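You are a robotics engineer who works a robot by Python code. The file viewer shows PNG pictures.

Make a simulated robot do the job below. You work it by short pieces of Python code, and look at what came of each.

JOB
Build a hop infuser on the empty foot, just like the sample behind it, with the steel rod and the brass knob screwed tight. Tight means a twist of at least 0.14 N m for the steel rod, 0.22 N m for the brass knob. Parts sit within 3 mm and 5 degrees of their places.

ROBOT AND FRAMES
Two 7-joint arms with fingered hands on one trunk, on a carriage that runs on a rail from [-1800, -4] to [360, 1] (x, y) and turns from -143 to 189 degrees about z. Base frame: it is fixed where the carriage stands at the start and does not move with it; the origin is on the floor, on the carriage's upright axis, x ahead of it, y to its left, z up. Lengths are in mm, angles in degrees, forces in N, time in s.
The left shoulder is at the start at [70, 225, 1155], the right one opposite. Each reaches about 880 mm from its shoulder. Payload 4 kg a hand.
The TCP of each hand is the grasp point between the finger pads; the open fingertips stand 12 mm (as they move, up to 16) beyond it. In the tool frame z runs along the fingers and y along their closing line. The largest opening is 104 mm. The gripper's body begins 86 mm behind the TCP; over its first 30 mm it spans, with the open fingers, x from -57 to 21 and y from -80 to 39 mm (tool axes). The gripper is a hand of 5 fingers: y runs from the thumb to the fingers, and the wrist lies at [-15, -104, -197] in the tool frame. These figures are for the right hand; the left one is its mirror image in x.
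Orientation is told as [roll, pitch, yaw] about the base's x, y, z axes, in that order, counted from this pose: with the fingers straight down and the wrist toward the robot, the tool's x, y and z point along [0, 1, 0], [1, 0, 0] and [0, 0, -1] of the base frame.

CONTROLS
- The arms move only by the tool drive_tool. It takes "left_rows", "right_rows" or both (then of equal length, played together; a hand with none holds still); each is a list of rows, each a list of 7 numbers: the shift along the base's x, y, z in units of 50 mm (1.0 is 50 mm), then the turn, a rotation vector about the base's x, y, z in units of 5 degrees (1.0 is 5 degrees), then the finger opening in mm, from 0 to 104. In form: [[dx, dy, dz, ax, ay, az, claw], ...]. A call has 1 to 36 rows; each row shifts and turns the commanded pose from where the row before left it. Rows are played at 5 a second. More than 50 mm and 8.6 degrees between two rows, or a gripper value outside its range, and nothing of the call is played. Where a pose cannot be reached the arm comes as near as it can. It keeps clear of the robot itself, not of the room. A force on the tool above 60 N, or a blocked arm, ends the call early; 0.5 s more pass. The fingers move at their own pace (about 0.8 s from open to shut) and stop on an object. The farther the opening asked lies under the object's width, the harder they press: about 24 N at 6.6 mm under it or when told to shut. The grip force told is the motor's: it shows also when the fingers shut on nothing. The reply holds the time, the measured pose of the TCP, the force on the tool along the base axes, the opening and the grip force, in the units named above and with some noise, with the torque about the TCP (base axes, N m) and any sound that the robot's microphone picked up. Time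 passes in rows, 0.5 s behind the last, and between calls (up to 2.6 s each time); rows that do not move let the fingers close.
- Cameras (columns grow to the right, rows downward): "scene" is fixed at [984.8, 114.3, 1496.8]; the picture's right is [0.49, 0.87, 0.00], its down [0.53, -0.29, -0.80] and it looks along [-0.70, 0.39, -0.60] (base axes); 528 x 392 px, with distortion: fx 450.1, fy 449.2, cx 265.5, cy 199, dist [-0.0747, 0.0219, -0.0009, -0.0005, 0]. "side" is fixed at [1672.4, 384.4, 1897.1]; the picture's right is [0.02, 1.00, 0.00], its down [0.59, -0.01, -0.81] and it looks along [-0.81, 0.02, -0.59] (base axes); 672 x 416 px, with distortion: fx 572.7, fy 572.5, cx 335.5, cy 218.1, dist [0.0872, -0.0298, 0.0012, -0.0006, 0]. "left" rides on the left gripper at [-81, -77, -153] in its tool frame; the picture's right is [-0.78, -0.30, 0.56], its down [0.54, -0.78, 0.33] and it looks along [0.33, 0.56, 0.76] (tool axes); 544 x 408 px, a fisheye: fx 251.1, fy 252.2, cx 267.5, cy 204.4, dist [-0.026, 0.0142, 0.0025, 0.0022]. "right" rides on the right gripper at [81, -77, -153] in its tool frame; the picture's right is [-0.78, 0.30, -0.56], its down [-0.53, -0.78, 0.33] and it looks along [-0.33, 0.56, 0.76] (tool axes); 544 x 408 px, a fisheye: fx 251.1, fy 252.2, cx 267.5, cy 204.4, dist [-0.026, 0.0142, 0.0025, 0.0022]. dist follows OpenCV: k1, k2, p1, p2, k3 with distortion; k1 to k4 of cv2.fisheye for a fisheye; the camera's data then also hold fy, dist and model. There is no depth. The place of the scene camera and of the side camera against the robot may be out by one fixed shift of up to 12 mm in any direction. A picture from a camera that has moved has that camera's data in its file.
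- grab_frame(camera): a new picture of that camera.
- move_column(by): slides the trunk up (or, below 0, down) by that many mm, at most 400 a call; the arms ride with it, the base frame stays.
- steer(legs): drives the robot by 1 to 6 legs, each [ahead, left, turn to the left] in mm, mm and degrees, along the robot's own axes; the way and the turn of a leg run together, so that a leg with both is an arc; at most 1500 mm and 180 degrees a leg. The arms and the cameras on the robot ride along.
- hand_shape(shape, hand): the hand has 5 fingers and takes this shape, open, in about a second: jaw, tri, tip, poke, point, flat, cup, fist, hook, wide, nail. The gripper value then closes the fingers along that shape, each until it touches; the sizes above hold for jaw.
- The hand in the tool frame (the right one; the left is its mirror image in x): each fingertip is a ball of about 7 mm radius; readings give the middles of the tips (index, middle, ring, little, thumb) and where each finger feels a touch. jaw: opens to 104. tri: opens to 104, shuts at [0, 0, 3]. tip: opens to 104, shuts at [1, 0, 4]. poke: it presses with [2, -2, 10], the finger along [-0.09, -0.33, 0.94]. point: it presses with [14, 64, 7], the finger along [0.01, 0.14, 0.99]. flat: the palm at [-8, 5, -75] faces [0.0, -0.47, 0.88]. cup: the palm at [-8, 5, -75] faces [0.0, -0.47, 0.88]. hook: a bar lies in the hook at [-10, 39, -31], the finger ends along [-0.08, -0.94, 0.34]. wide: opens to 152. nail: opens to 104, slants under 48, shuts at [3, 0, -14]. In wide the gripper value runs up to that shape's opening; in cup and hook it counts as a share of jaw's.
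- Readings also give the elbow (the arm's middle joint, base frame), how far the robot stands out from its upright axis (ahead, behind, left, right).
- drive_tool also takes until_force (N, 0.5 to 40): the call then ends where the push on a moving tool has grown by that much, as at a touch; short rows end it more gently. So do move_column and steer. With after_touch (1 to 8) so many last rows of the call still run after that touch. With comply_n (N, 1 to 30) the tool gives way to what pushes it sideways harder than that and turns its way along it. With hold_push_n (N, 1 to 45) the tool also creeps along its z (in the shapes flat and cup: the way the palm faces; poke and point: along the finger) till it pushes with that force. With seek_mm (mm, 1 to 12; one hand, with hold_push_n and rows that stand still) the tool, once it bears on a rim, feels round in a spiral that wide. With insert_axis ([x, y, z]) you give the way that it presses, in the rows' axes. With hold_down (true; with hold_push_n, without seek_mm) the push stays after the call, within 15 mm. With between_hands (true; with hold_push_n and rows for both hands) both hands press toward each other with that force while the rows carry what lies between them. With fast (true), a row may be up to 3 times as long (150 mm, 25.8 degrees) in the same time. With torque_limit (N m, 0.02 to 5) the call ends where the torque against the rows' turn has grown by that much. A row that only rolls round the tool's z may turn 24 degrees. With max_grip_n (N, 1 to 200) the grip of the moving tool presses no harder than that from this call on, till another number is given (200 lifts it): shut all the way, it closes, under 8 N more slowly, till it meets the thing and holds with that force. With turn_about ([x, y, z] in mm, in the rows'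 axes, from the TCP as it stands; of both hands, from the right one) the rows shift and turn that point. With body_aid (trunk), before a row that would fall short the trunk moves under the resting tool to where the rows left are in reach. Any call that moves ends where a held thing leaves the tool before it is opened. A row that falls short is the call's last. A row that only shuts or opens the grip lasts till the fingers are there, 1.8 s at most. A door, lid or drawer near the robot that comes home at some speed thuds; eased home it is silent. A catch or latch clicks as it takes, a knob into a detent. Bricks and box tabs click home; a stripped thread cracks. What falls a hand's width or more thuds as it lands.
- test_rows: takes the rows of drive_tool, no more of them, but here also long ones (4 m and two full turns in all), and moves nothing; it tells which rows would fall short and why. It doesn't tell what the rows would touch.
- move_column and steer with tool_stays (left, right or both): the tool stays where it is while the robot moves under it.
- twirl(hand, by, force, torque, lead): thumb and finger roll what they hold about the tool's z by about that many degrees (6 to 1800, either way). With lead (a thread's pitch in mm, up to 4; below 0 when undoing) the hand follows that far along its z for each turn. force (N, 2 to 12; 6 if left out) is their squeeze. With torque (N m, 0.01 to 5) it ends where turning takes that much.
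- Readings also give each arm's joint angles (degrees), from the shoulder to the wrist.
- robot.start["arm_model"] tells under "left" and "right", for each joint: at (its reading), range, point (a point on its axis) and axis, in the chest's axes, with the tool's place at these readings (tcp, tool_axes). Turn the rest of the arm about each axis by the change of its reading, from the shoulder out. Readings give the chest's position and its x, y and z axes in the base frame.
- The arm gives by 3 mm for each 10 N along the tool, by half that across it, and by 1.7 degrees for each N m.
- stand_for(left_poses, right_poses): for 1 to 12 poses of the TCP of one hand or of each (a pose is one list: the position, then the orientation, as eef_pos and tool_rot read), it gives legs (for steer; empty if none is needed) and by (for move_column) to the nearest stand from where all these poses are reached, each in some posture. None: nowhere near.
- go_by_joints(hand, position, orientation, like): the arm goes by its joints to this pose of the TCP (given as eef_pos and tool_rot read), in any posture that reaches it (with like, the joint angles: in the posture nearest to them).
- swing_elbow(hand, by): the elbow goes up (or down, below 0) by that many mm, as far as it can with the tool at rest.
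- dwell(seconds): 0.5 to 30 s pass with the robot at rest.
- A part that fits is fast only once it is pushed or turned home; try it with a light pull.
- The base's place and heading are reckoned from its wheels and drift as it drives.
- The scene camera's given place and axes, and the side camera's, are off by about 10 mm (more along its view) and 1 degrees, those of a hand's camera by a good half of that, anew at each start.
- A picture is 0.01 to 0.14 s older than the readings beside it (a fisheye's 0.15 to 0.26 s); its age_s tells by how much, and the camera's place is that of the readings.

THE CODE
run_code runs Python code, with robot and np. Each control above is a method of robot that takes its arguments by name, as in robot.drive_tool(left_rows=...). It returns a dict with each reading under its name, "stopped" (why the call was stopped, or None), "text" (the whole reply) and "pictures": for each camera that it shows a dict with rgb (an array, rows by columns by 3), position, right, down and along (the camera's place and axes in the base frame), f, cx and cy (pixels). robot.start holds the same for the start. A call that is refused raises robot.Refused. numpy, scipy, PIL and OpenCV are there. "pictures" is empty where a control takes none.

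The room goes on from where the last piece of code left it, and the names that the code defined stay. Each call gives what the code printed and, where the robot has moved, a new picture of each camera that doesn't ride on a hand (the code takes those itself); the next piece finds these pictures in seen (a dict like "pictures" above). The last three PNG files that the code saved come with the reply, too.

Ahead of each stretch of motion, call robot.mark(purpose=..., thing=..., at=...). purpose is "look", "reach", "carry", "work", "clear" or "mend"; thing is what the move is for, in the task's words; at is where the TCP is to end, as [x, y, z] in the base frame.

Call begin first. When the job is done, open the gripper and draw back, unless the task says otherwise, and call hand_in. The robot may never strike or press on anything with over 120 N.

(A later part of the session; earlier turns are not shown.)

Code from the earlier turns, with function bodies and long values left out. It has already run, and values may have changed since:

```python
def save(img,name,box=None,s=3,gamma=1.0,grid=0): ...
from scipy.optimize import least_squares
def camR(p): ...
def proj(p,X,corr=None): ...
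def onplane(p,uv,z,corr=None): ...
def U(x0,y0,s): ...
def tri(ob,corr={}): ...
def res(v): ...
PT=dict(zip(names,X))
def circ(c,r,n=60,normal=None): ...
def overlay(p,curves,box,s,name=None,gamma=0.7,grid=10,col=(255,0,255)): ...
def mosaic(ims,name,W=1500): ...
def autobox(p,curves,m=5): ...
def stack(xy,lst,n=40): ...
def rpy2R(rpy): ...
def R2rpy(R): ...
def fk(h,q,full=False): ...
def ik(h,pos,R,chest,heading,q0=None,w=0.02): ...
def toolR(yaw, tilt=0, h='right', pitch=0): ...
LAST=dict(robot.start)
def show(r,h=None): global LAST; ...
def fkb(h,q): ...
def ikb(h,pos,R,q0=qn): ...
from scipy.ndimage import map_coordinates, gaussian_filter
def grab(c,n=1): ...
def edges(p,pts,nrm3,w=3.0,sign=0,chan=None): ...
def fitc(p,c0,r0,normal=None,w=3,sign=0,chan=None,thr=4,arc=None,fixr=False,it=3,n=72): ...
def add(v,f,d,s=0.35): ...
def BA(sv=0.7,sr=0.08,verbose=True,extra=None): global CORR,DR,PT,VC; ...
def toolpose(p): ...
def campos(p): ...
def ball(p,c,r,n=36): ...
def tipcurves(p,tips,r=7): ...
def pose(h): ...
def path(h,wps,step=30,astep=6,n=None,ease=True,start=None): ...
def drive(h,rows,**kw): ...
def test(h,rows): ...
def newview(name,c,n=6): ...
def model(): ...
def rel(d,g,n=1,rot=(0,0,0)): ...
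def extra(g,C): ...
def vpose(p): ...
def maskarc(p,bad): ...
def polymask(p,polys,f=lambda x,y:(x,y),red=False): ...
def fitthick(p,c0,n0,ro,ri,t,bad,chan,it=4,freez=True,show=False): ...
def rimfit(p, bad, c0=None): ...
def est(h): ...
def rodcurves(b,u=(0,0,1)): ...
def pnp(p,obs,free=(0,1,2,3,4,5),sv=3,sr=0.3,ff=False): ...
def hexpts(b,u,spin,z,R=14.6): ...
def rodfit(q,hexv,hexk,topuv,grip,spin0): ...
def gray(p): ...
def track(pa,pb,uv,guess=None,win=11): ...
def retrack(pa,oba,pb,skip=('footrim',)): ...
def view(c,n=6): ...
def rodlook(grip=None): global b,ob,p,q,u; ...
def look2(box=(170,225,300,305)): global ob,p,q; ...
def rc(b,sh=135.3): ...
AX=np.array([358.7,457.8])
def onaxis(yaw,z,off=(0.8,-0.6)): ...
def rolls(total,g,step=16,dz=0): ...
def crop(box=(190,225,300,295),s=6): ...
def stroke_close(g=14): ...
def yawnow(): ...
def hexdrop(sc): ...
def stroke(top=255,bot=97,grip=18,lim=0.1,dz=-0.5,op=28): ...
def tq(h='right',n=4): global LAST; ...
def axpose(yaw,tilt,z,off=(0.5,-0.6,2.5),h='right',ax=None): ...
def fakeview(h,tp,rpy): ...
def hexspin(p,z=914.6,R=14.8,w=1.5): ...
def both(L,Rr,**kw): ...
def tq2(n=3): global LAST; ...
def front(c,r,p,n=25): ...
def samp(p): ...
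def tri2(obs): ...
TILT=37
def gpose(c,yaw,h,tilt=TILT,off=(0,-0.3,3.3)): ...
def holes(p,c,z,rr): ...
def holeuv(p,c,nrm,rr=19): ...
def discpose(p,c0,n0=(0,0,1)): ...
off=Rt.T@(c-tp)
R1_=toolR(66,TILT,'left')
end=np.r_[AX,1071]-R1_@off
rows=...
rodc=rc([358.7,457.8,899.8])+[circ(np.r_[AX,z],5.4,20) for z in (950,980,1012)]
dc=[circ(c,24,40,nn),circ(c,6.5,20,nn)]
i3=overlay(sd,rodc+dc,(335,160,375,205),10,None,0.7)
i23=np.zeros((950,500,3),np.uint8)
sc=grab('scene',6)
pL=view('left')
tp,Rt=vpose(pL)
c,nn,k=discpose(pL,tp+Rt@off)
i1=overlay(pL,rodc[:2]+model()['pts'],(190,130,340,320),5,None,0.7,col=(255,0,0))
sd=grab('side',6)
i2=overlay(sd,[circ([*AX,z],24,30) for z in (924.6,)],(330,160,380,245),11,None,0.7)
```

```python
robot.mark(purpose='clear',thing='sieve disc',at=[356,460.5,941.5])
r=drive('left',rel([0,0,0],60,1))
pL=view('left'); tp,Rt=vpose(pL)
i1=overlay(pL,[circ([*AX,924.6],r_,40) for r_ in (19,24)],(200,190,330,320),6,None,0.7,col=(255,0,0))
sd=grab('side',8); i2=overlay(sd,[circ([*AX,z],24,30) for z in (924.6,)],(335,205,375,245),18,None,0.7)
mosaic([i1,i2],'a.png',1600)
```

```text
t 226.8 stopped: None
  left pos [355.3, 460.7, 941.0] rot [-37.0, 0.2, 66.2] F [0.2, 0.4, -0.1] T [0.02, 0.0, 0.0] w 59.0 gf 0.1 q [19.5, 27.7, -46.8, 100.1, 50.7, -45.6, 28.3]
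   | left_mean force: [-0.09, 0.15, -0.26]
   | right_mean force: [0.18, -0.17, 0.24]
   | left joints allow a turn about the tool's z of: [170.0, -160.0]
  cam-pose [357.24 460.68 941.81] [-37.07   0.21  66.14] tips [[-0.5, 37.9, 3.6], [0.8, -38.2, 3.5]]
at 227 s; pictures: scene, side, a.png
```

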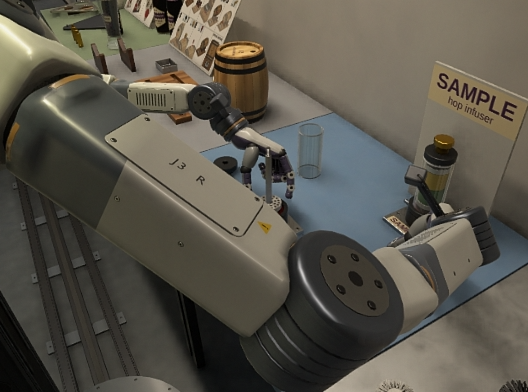

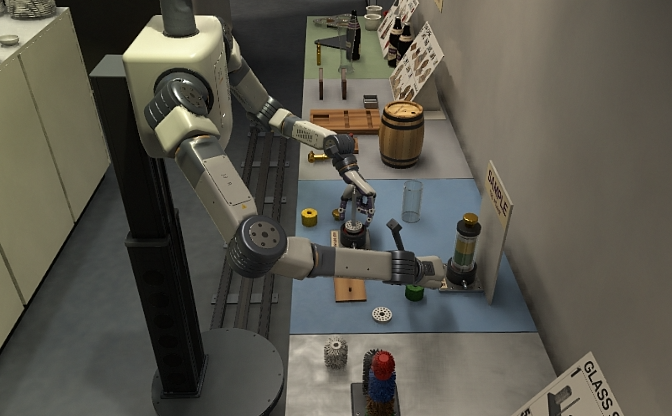

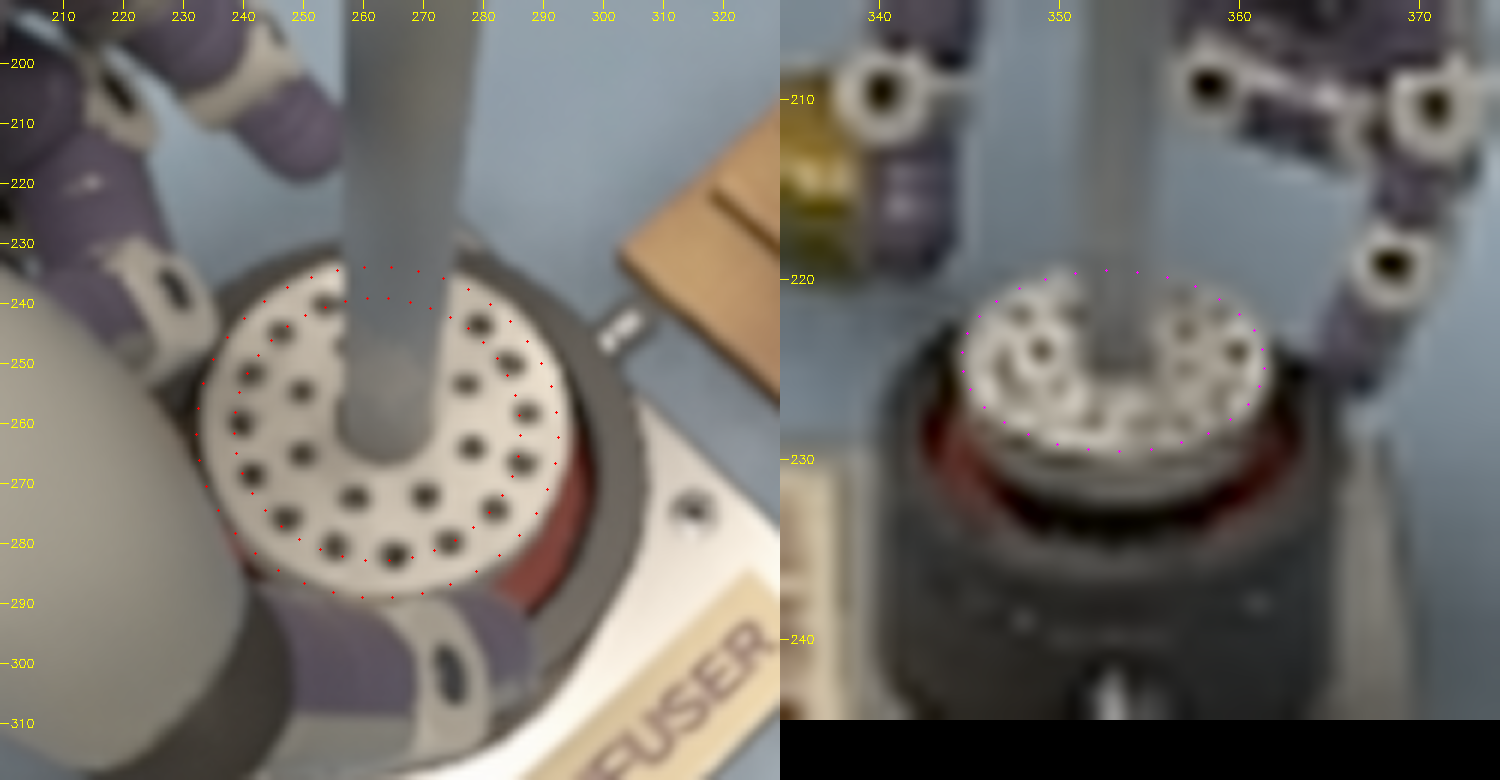

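```python
def plugfit(p,c0):
    a=fitc(p,c0,6.8,sign=1,w=4,thr=3); return a
pR=view('right'); g=plugfit(pR,PT['green']); tpR,RtR=vpose(pR); print(g['c'],g['r'])
GOFF=np.array([0,-0.3,3.3])
dR=np.r_[g['c'][:2],888.5]-(tpR+RtR@GOFF); print('right shift',dR)
stl=est('left'); pl,Rl=gpose([257.6,330.4,925],78,'left')
N=11
rowsL=path('left',[([316,478,955],None,62),([268,425,957],toolR(72,TILT,'left'),62),([254,345,945],toolR(77,TILT,'left'),62),(pl,Rl,62)],start=stl,n=N)+rel([0,0,0],62,2)
rowsR=rel([0,0,0],62,4)+path('right',[(tpR+dR*[1,1,0.4],None,62),(tpR+dR,None,60)],start=(tpR,RtR),n=N-4)+rel([0,0,0],60,2)
print(robot.test_rows(left_rows=rowsL,right_rows=rowsR)['text'])
robot.mark(purpose='reach',thing='green plug',at=[float(x) for x in tpR+dR])
r=both(rowsL,rowsR)
pL=view('left'); pR=view('right'); tpR,RtR=vpose(pR); tpL,RtL=vpose(pL)
g=plugfit(pR,g['c']); y=plugfit(pL,PT['yellow']); print('green',g['c'],g['r'],'vs pinch',g['c']-(tpR+RtR@GOFF)); print('yellow',y['c'],y['r'],'vs pinch',y['c']-(tpL+RtL@GOFF))
i1=overlay(pL,stack(y['c'],[(896.5,47),(896.5,13)],60)+tipcurves(pL,np.array(r['left_fingertips'])[[0,4]],6.5),(210,185,335,320),6,None,0.8)
i2=overlay(pR,stack(g['c'],[(896.5,47),(896.5,13)],60)+tipcurves(pR,np.array(r['right_fingertips'])[[0,4]],6.5),(210,185,335,320),6,None,0.7)
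mosaic([i1,i2],'a.png',1600)
```

```text
[579.82 607.01 896.54] 7.034994301666177
right shift [ -1.94  -1.71 -49.67]
every row is in reach
left fingertips at the last pose, as now bent (base frame): [[266.0, 366.0, 924.0], [221.0, 335.0, 960.0], [202.0, 335.0, 956.0], [189.0, 336.0, 955.0], [249.0, 293.0, 925.0]]
right fingertips at the last pose, as now bent (base frame): [[571.0, 643.0, 887.0], [617.0, 611.0, 922.0], [635.0, 610.0, 919.0], [649.0, 612.0, 917.0], [588.0, 568.0, 888.0]]
t 229.5 stopped: None
  left pos [256.2, 330.4, 929.0] rot [-37.2, -0.3, 77.7] F [-0.7, -0.1, 0.0] T [-0.02, 0.01, 0.0] w 62.5 gf 0.1 q [-13.8, 44.6, -33.3, 123.0, 33.3, -33.6, 42.2]
  right pos [583.0, 607.1, 889.7] rot [37.3, -0.2, 102.0] F [0.6, 0.8, 0.1] T [-0.02, 0.01, -0.02] w 61.5 gf 0.0 q [39.7, 41.9, -60.3, 58.9, 117.6, -35.2, -24.1]
   | left_mean force: [-0.12, 0.09, 0.33]
   | right_mean force: [-0.07, -0.18, -0.08]
   | left joints allow a turn about the tool's z of: [20.0, -90.0]
   | right joints allow a turn about the tool's z of: [10.0, -30.0]
  cam-pose left [255.8  331.62 926.86] [-37.19  -0.3   77.79] tips [[0.3, 37.4, 3.6], [-0.2, -38.9, 3.0]]
  cam-pose right [582.03 609.29 890.27] [ 37.32  -0.19 101.86] tips [[0.3, 37.4, 3.9], [-0.3, -38.1, 3.6]]
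green [579.51 607.78 896.54] 6.840108750609934 vs pinch [-0.62 -0.81  8.9 ]
yellow [256.98 327.76 896.53] 6.699766354576282 vs pinch [ -0.7   -3.15 -27.7 ]
at 230 s; pictures: scene, side, a.png
```

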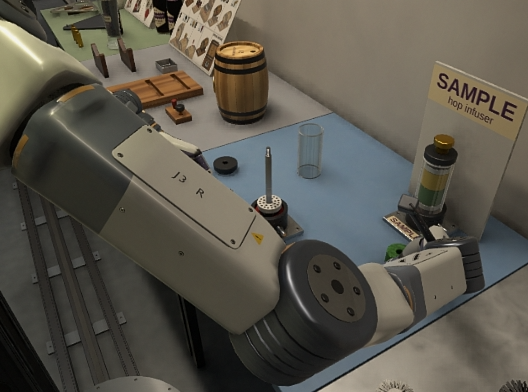

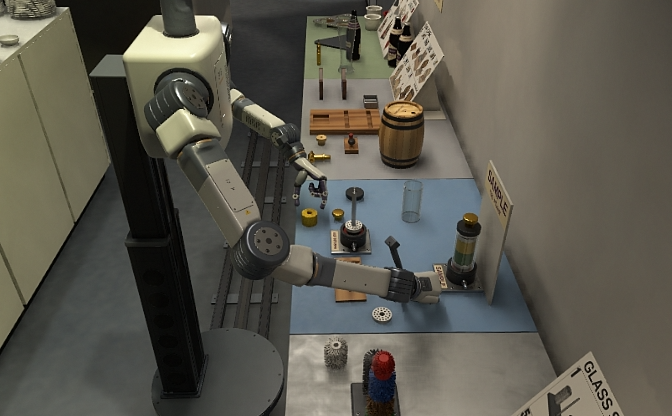

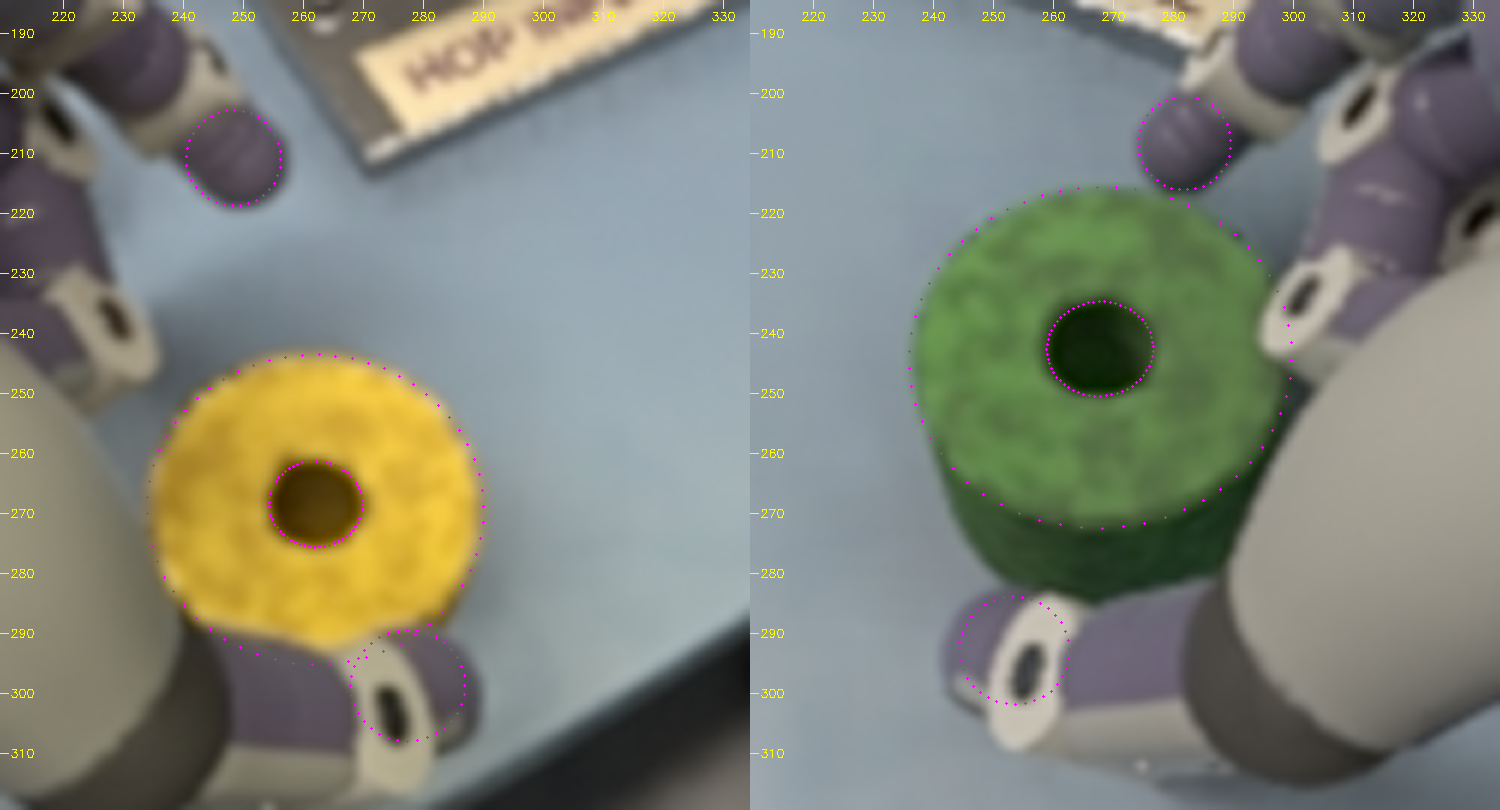

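```python
r=drive('right',rel([-0.5,-0.6,0],38,1)+rel([0,0,0],38,2),max_grip_n=8)
pR=view('right'); tpR,RtR=vpose(pR); g=plugfit(pR,g['c']); offG=RtR.T@(g['c']-tpR); print('green in tool',offG)
if r['right_grip_width']>38.5 and r['right_finger_force']>3:
    Re=toolR(116,TILT); end=np.r_[AX,1099]-Re@offG
    rowsR=path('right',[(tpR+[-3,-4,40],None,38),([525,560,1040],toolR(107,TILT),38),([420,490,1098],toolR(113,TILT),38),(end+[14,7,3],Re,38),(end,Re,38)],step=28,start=est('right'))+rel([0,0,0],38,2)
    n=len(rowsR)
    rowsL=rel([-0.7,-2.6,-12],60,3)+rel([0,0,-25],60,5); rowsL+=rel([0,0,0],60,n-len(rowsL))
    print(robot.test_rows(left_rows=rowsL,right_rows=rowsR)['text'])
    robot.mark(purpose='carry',thing='green plug',at=[float(x) for x in end])
    r=both(rowsL,rowsR)
    pR=view('right'); tpR,RtR=vpose(pR); g=plugfit(pR,tpR+RtR@offG); print('green',g['c'],RtR.T@(g['c']-tpR))
    dc=stack(g['c'],[(g['c'][2],47),(g['c'][2],13),(g['c'][2]-38,47)])
    i1=overlay(pR,rodc+model()['foot'][:2]+model()['pts']+dc,(170,190,350,380),5,None,0.7,col=(255,0,0))
    sc=grab('scene',10); sd=grab('side',10)
    i2=overlay(sc,rodc+dc,(245,105,295,165),8,None,0.7); i3=overlay(sd,rodc+dc,(335,155,375,205),9,None,0.7)
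    i23=np.zeros((950,500,3),np.uint8); i23[:480,:400]=i2; i23[500:950,:360]=i3
    mosaic([i1,i23],'a.png')
```

```text
t 231.3 stopped: None
  right pos [582.9, 607.2, 889.7] rot [37.3, -0.2, 102.0] F [-0.3, -0.4, 0.3] T [0.0, 0.01, -0.01] w 42.7 gf 8.3 q [39.7, 42.0, -60.3, 59.0, 117.5, -35.2, -24.1]
   | left_mean force: [0.34, 0.05, 0.17]
   | right_mean force: [-0.38, 0.08, 0.16]
   | right_touch: [[-1.1, 23.7, 3.0], -, -, -, [0.7, -23.9, 3.4]]
   | right joints allow a turn about the tool's z of: [10.0, -30.0]
  cam-pose [582.01 609.29 890.25] [ 37.29  -0.19 101.86] tips [[0.3, 27.1, 4.2], [0.0, -29.8, 3.3]]
green in tool [ 5.77 -1.14 -3.52]
every row is in reach
left fingertips at the last pose, as now bent (base frame): [[265.0, 364.0, 887.0], [221.0, 332.0, 923.0], [202.0, 332.0, 919.0], [189.0, 333.0, 918.0], [249.0, 289.0, 888.0]]
right fingertips at the last pose, as now bent (base frame): [[345.0, 481.0, 1090.0], [398.0, 473.0, 1134.0], [414.0, 478.0, 1129.0], [425.0, 482.0, 1127.0], [371.0, 430.0, 1091.0]]
t 235.2 stopped: None
  left pos [254.5, 326.5, 890.0] rot [-37.1, -0.2, 77.6] F [0.3, 1.0, 0.2] T [-0.01, 0.0, -0.01] w 59.9 gf 0.0 q [-13.7, 43.4, -36.1, 116.6, 33.8, -28.0, 39.0]
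  right pos [358.3, 456.3, 1093.3] rot [36.8, 0.2, 116.0] F [-0.1, -0.1, -0.4] T [-0.01, 0.03, -0.01] w 42.6 gf 8.3 q [58.9, 48.4, -77.5, 117.4, 64.5, -39.2, 54.6]
   | left_mean force: [0.38, 0.26, 0.2]
   | right_mean force: [0.02, -0.4, -0.54]
   | right_touch: [[-0.6, 23.3, 2.7], -, -, -, [1.1, -24.1, 3.1]]
   | left joints allow a turn about the tool's z of: [20.0, -100.0]
   | right joints allow a turn about the tool's z of: [130.0, -10.0]
  cam-pose left [253.57 327.46 891.28] [-37.25  -0.29  77.79] tips [[0.6, 36.5, 3.5], [0.1, -38.3, 2.8]]
  cam-pose right [ 358.21  459.21 1093.37] [ 36.99   0.14 115.94] tips [[0.3, 27.1, 4.2], [0.0, -29.8, 3.3]]
green [ 356.71  457.3  1099.65] [ 5.52 -1.08 -3.7 ]
at 235 s; pictures: scene, side, a.png
```

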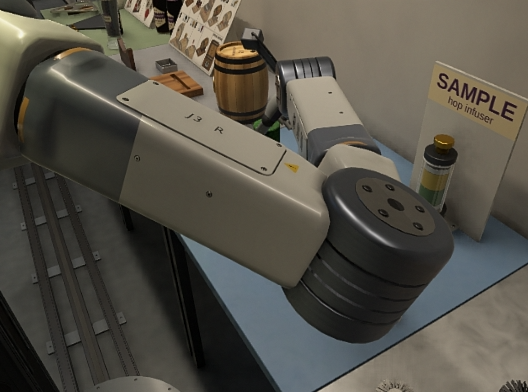

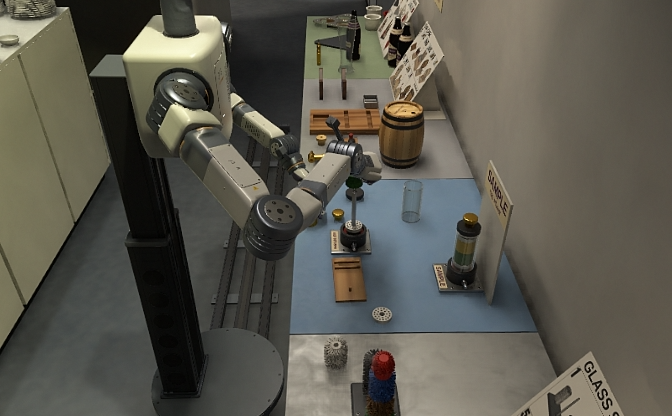

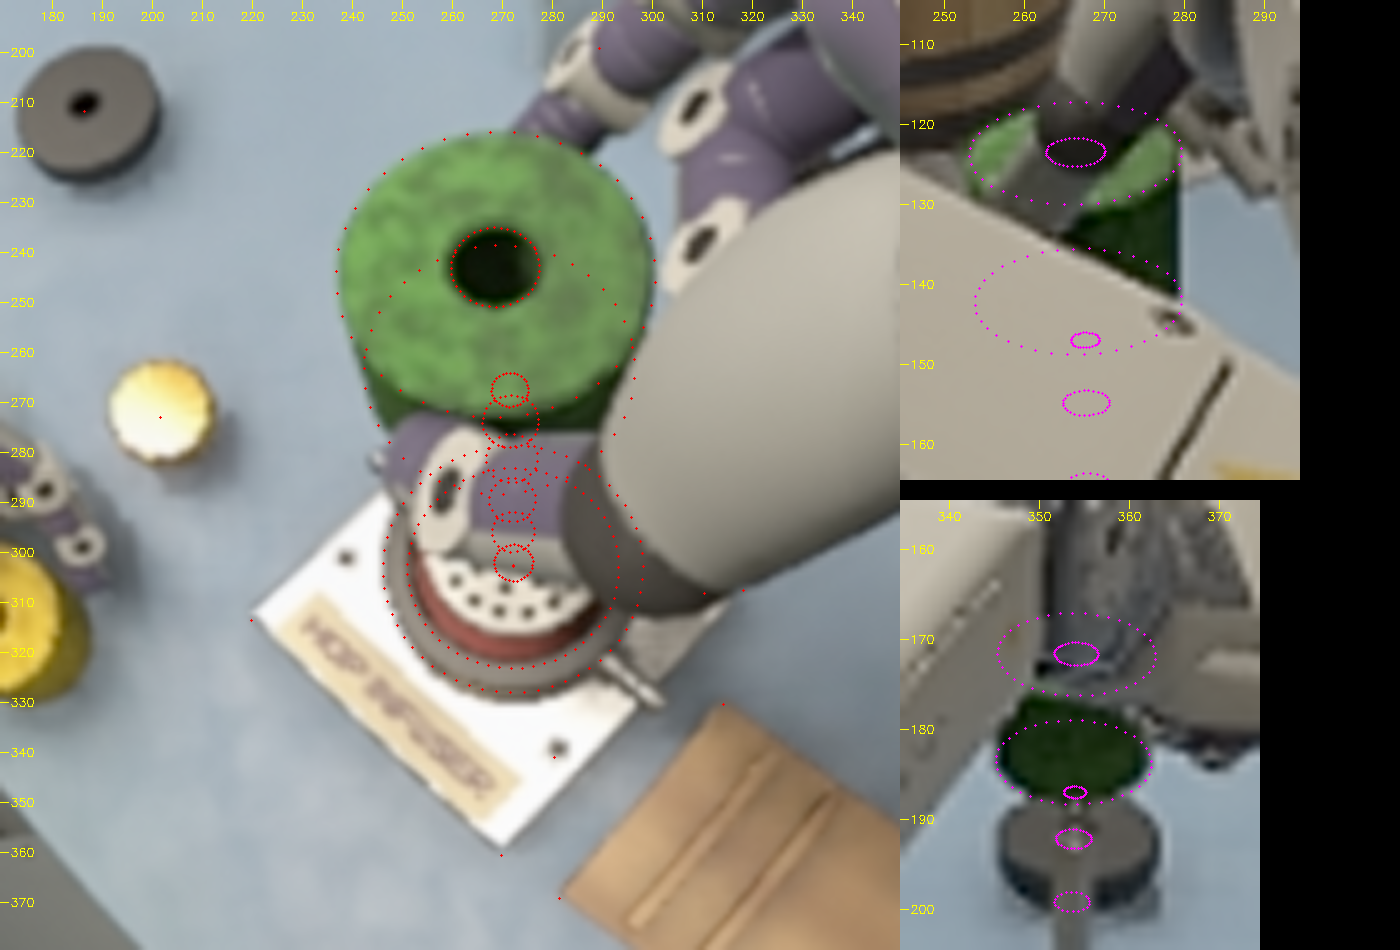

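```python
robot.mark(purpose='carry',thing='green plug',at=[360.2,459.5,956.5])
r=drive('right',rel([2.0,0.9,-5],38,2)+rel([0,0,-15],38,4)+rel([0,0,-14],38,5)+rel([0,0,-25],38,5),until_force=3.0)
pR=view('right'); tpR,RtR=vpose(pR)
i1=overlay(pR,rodc[:2]+model()['pts'],(210,190,330,320),6,'a.png',0.7,col=(255,0,0))
```

```text
t 238.8 stopped: None
  right pos [361.7, 458.7, 1033.5] rot [37.0, 0.2, 116.0] F [-0.4, 0.8, 0.7] T [0.01, 0.0, 0.01] w 42.6 gf 7.9 q [53.2, 47.0, -79.6, 112.0, 61.5, -33.4, 50.5]
   | right_touch: [[-1.0, 23.4, 2.7], -, -, -, [0.4, -24.6, 3.6]]
   | right joints allow a turn about the tool's z of: [140.0, -10.0]
  cam-pose [ 358.83  459.81 1033.19] [ 36.98   0.19 116.  ] tips [[0.3, 27.1, 4.2], [0.0, -29.8, 3.3]]
at 239 s; pictures: scene, side, a.png
```

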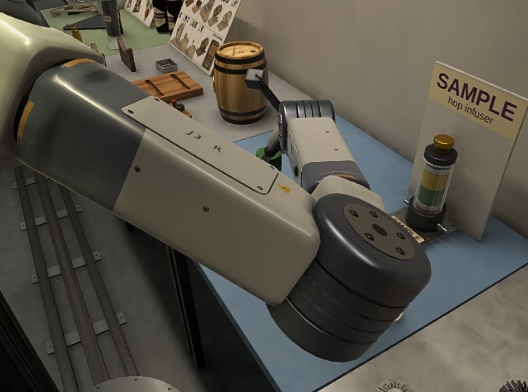

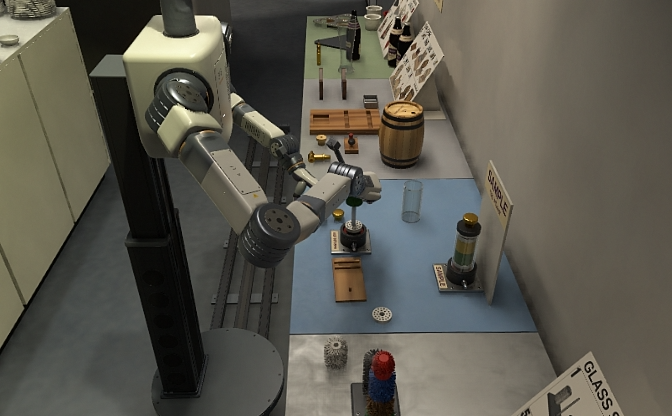

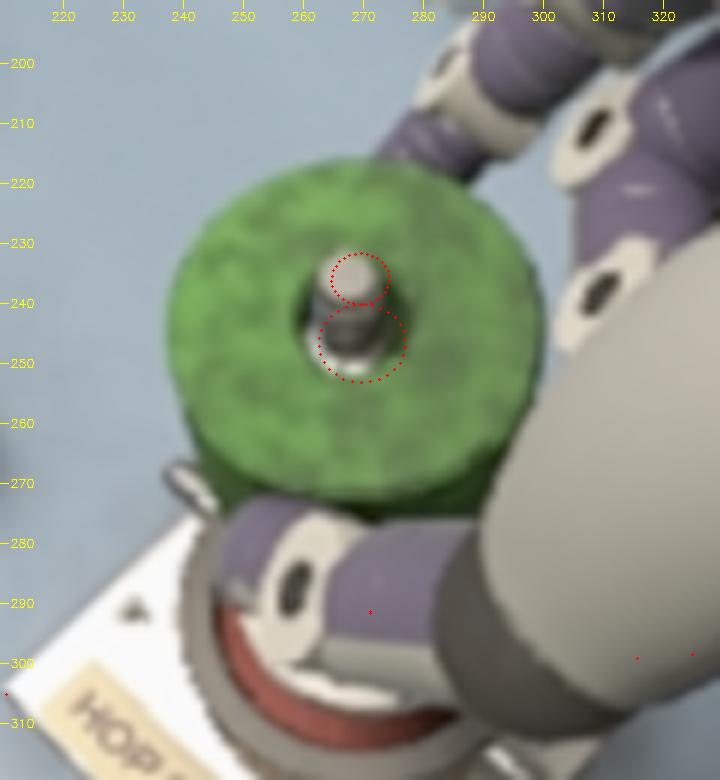

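```python
robot.mark(purpose='carry',thing='green plug',at=[360,459.3,956.5])
r=drive('right',rel([-0.3,0.2,-70],38,14)+rel([0,0,-12],38,8),until_force=3.0)
pR=view('right'); tpR,RtR=vpose(pR)
i1=overlay(pR,stack(AX,[(962.6,47)]),(210,190,330,320),6,None,0.7,col=(255,0,0))
sd=grab('side',8); i2=overlay(sd,stack(AX,[(962.6,47),(924.6,48)]),(335,200,375,245),17,None,0.7)
mosaic([i1,i2],'a.png')
```

```text
t 243.8 stopped: stopped in row 22 (right hand): the force on the tool changed by as much as was asked; the commanded pose now lies on the row's line, as far along as the tool got
  right pos [360.5, 458.0, 956.3] rot [36.9, 0.2, 116.1] F [0.1, 0.7, 0.9] T [0.03, 0.0, -0.02] w 42.7 gf 7.6 q [48.1, 43.5, -83.8, 102.5, 59.9, -24.7, 45.1]
   | right_touch: [[-2.0, 23.2, 2.7], -, -, -, [0.8, -24.3, 3.2]]
   | right joints allow a turn about the tool's z of: [160.0, 0.0]
   | stopped in row 22 (right hand): the force on the tool changed by as much as was asked; the commanded pose now lies on the row's line, as far along as the tool got
  cam-pose [359.76 459.94 956.76] [ 36.97   0.21 115.93] tips [[0.3, 27.1, 4.2], [0.0, -29.8, 3.3]]
at 244 s; pictures: scene, side, a.png
```

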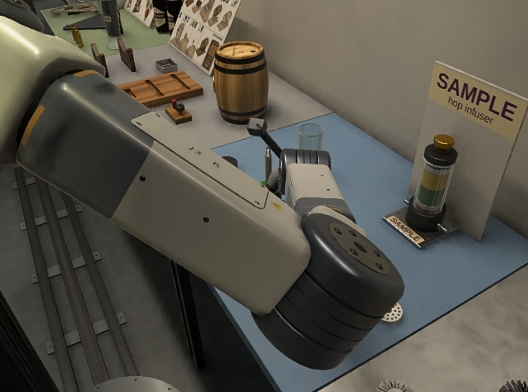

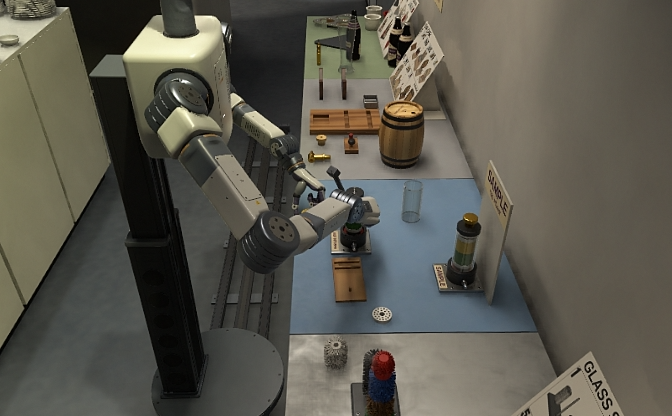

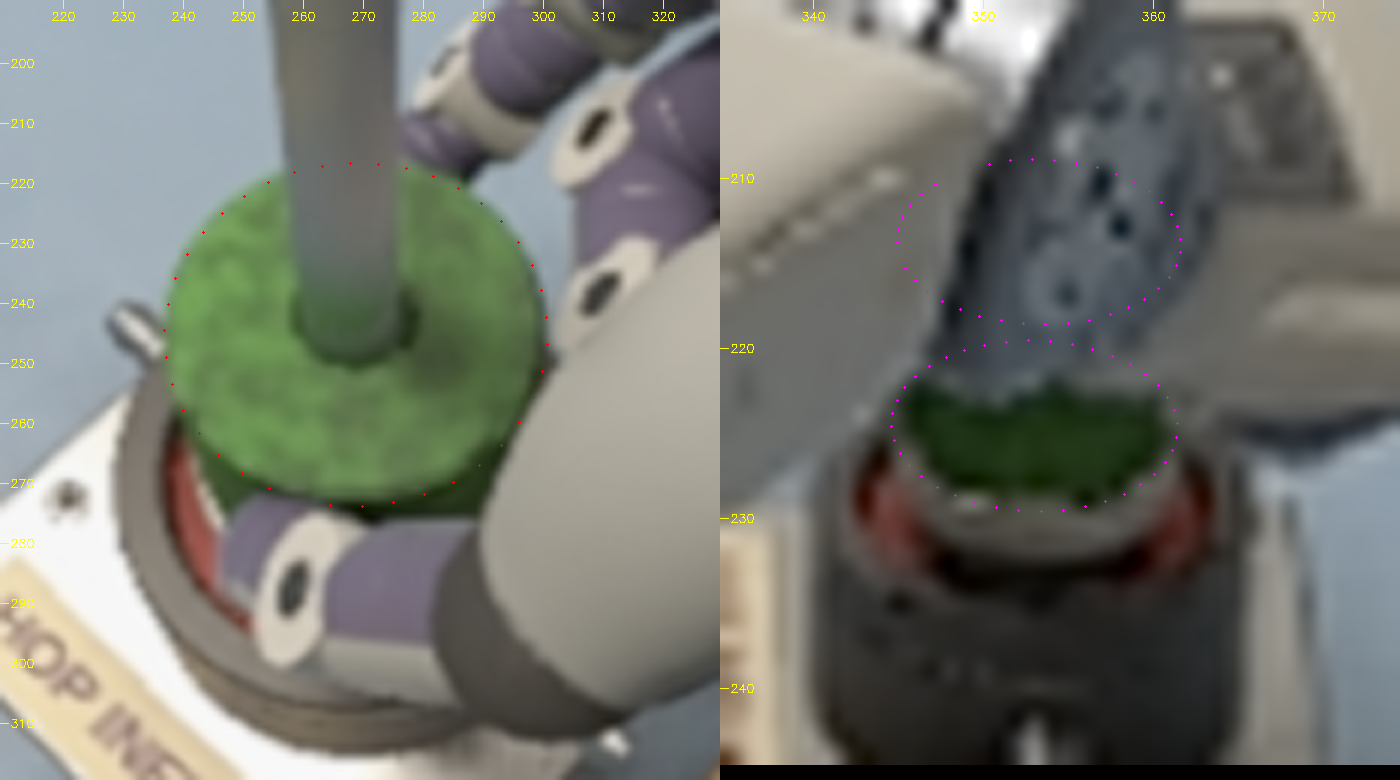

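```python
pL=view('left'); tpL,RtL=vpose(pL); y=plugfit(pL,PT['yellow']); d=y['c']-(tpL+RtL@GOFF); print('yellow vs pinch',d,y['r'])
dz=(LAST['left_eef_pos'][2]-tpL[2])/2; d[1]+=0.45*dz; print(d)
robot.mark(purpose='clear',thing='green plug',at=[360,459.3,956.5])
r=both(rel([d[0],d[1],0],58,1)+rel([0,0,0],38,3),rel([0,0,0],62,4),max_grip_n=8)
pL=view('left'); tpL,RtL=vpose(pL); y=plugfit(pL,y['c']); offY=RtL.T@(y['c']-tpL); print('yellow in tool',offY)
overlay(pL,stack(y['c'],[(896.5,47),(896.5,13)],60),(210,185,335,320),6,'a.png',0.8)
```

```text
yellow vs pinch [1.7  2.66 7.87] 6.748436948981605
[1.7  2.37 7.87]
t 245.8 stopped: None
  left pos [255.4, 329.0, 888.9] rot [-37.1, -0.3, 77.7] F [-0.4, -0.4, 0.2] T [-0.01, -0.02, 0.0] w 41.7 gf 8.2 q [-13.2, 43.1, -36.2, 116.5, 33.9, -28.3, 39.0]
  right pos [360.8, 458.0, 955.8] rot [36.9, 0.3, 116.1] F [0.2, 0.1, 0.2] T [0.03, 0.01, -0.03] w 62.7 gf 0.0 q [48.1, 43.5, -83.8, 102.4, 60.0, -24.6, 45.1]
   | left_mean force: [0.05, -0.11, -0.2]
   | left_touch: [[-0.8, 21.9, 2.5], -, -, -, [-1.0, -24.1, 2.8]]
   | right_mean force: [0.13, -0.23, -0.06]
   | left joints allow a turn about the tool's z of: [20.0, -100.0]
   | right joints allow a turn about the tool's z of: [160.0, 0.0]
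  cam-pose left [256.73 329.07 890.74] [-37.21  -0.13  77.74] tips [[0.2, 27.3, 4.2], [-0.1, -30.2, 3.0]]
  cam-pose right [360.06 459.91 956.38] [ 36.96   0.27 115.93] tips [[0.0, 38.2, 3.7], [-0.4, -38.7, 3.4]]
yellow in tool [-4.82 -1.52 -3.61]
at 246 s; pictures: scene, side, a.png
```

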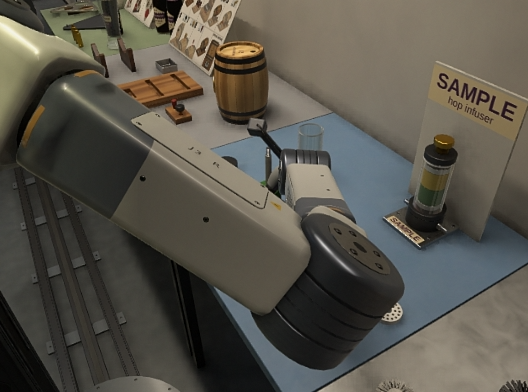

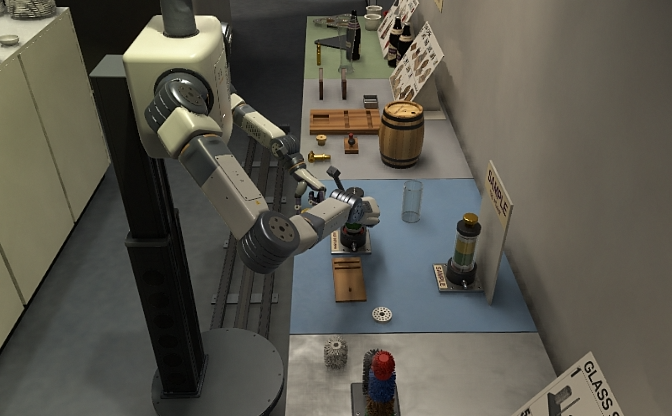

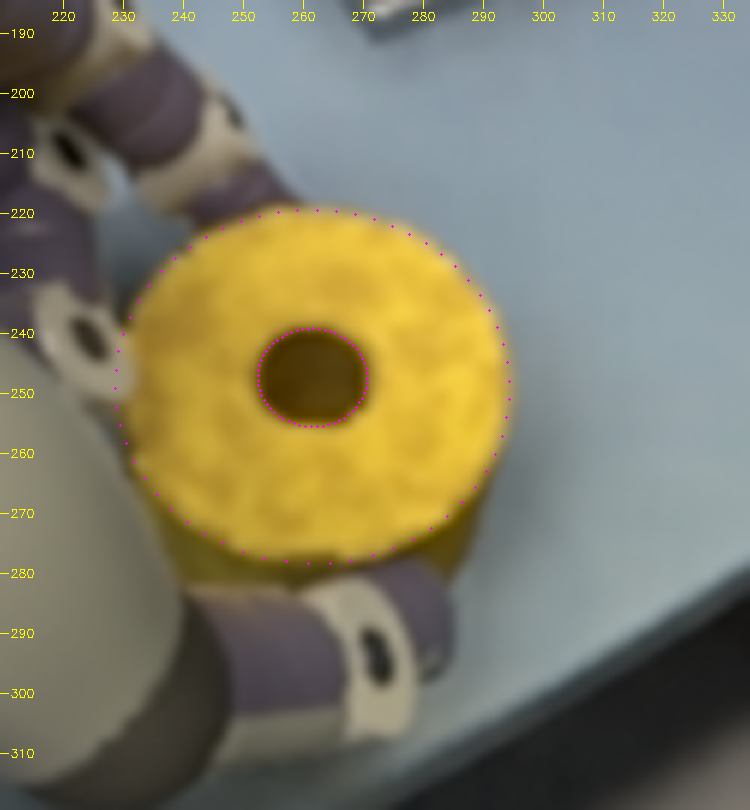

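```python
Re=toolR(66,TILT,'left'); end=np.r_[AX,1099]-Re@offY; N=15
rowsL=path('left',[(tpL+[1,2,45],None,38),([292,380,1075],toolR(72,TILT,'left'),38),(end+[-13,-14,5],toolR(67,TILT,'left'),38),(end,Re,38)],start=est('left'),n=N)+rel([0,0,0],38,2)
str_=est('right'); pr,Rr=gpose([655.6,516.7,898],105,'right',tilt=18)
rowsR=path('right',[(str_[0]+[45,22,8],None,62),([540,505,965],toolR(110,28),62),([645,517,925],toolR(105,19),62),(pr,Rr,62)],start=str_,n=N)+rel([0,0,0],62,2)
print(np.abs(np.array(rowsL)).max(0),np.abs(np.array(rowsR)).max(0))
print(robot.test_rows(left_rows=rowsL,right_rows=rowsR)['text'])
robot.mark(purpose='carry',thing='yellow plug',at=[float(x) for x in end])
r=both(rowsL,rowsR)
pL=view('left'); tpL,RtL=vpose(pL); y=plugfit(pL,tpL+RtL@offY); print('yellow',y['c'],RtL.T@(y['c']-tpL))
dc=stack(y['c'],[(y['c'][2],47),(y['c'][2],13),(y['c'][2]-38,47)])
i1=overlay(pL,rodc+model()['foot'][:2]+model()['pts']+dc,(190,190,370,380),5,None,0.7,col=(255,0,0))
sc=grab('scene',10); sd=grab('side',10)
i2=overlay(sc,rodc+dc,(245,105,295,165),8,None,0.7); i3=overlay(sd,rodc+dc,(335,155,375,205),9,None,0.7)
i23=np.zeros((950,500,3),np.uint8); i23[:480,:400]=i2; i23[500:950,:360]=i3
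mosaic([i1,i23],'a.png')
```

```text
[ 0.32  0.4   0.51  0.    0.01  0.27 38.  ] [ 0.53  0.17  0.27  0.14  0.39  0.22 62.  ]
every row is in reach
left fingertips at the last pose, as now bent (base frame): [[371.0, 483.0, 1090.0], [320.0, 473.0, 1132.0], [302.0, 477.0, 1129.0], [291.0, 482.0, 1127.0], [347.0, 432.0, 1091.0]]
right fingertips at the last pose, as now bent (base frame): [[646.0, 553.0, 897.0], [680.0, 519.0, 943.0], [698.0, 521.0, 945.0], [712.0, 523.0, 948.0], [667.0, 479.0, 898.0]]
t 249.4 stopped: None
  left pos [358.1, 460.3, 1095.7] rot [-36.8, 0.0, 66.0] F [-0.3, 0.1, -0.9] T [0.04, 0.0, 0.0] w 41.6 gf 8.0 q [28.4, 27.4, -39.3, 117.2, 51.4, -67.5, 42.3]
  right pos [657.9, 514.8, 899.3] rot [18.2, -0.1, 105.2] F [-0.9, -0.4, 0.9] T [0.04, 0.0, 0.0] w 62.7 gf 0.0 q [49.3, 64.6, -87.2, 87.8, 93.9, -16.7, 0.2]
   | left_mean force: [-0.33, 0.17, 0.2]
   | left_touch: [[0.2, 21.8, 3.7], -, -, -, [0.0, -23.9, 3.3]]
   | right_mean force: [-0.01, 0.1, -0.53]
   | left joints allow a turn about the tool's z of: [200.0, -130.0]
   | right joints allow a turn about the tool's z of: [0.0, 0.0]
  cam-pose left [ 358.27  459.77 1094.33] [-36.88   0.06  66.07] tips [[0.2, 27.3, 4.2], [-0.1, -30.2, 3.0]]
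  cam-pose right [655.34 514.58 900.56] [ 18.27  -0.1  105.08] tips [[0.0, 38.2, 3.7], [-0.4, -38.7, 3.4]]
yellow [ 359.16  457.67 1100.11] [-4.8  -1.56 -3.62]
at 249 s; pictures: scene, side, a.png
```

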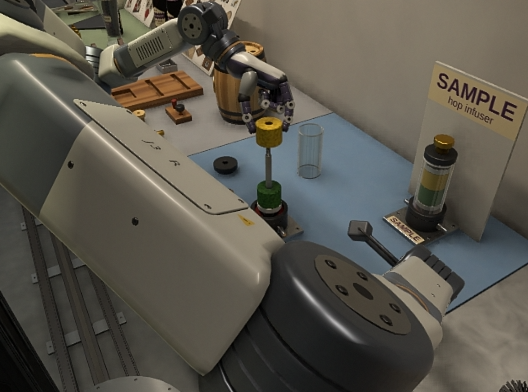

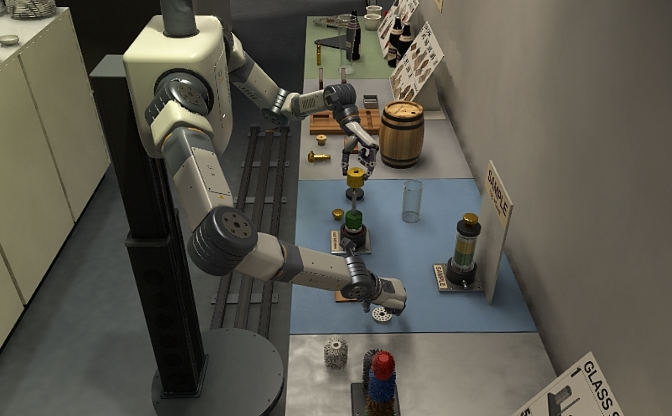

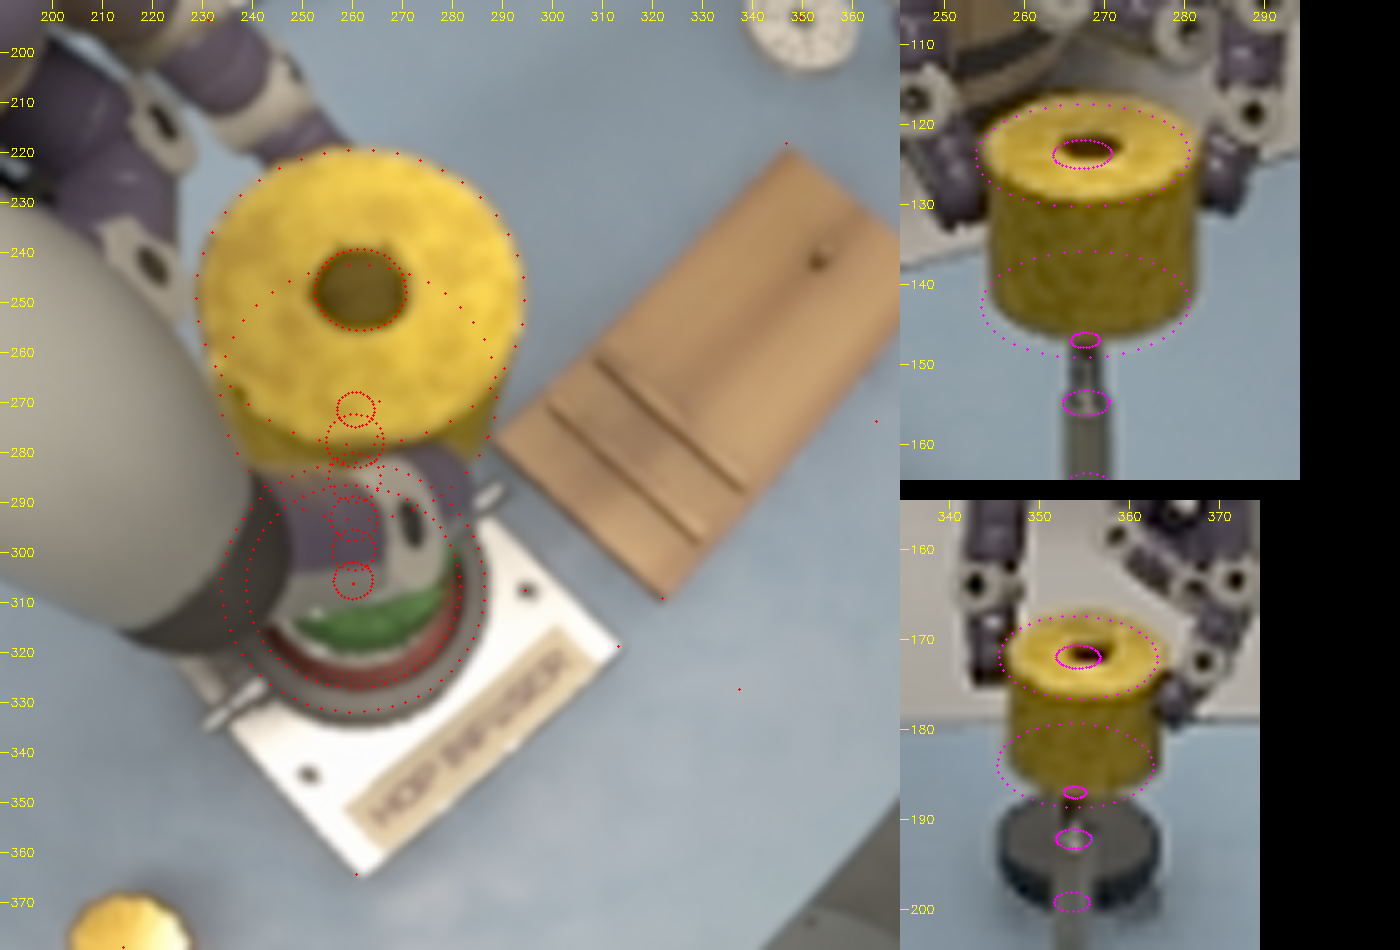

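```python
robot.mark(purpose='carry',thing='yellow plug',at=[358.4,458.2,995])
r=drive('left',rel([0.5,-1.8,-6],38,2)+rel([0,0,-16],38,4)+rel([0,0,-14],38,5)+rel([0,0,-56],38,12)+rel([0,0,-16],38,10),until_force=3.0)
pL=view('left'); sc=grab('scene',8)
i1=overlay(pL,stack(AX,[(1000.6,47)]),(200,190,330,320),6,None,0.7,col=(255,0,0))
i2=overlay(sc,[front([*AX,z],23.5,sc) for z in (1000.6,962.6,924.6,914.6)],(240,135,300,225),10,None,0.7)
mosaic([i1,i2],'a.png')
```

```text
t 256.0 stopped: stopped in row 31 (left hand): the force on the tool changed by as much as was asked; the commanded pose now lies on the row's line, as far along as the tool got
  left pos [356.5, 458.1, 994.5] rot [-36.8, -0.1, 66.0] F [-0.3, 0.0, 1.1] T [-0.01, 0.0, 0.0] w 41.5 gf 8.0 q [20.2, 27.4, -42.7, 107.8, 48.8, -54.1, 32.7]
   | left_touch: [[0.1, 21.7, 3.1], -, -, -, [-0.7, -24.3, 2.7]]
   | left joints allow a turn about the tool's z of: [190.0, -140.0]
   | stopped in row 31 (left hand): the force on the tool changed by as much as was asked; the commanded pose now lies on the row's line, as far along as the tool got
  cam-pose [358.4  457.41 992.29] [-36.87  -0.07  66.07] tips [[0.2, 27.3, 4.2], [-0.1, -30.2, 3.0]]
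at 256 s; pictures: scene, side, a.png
```

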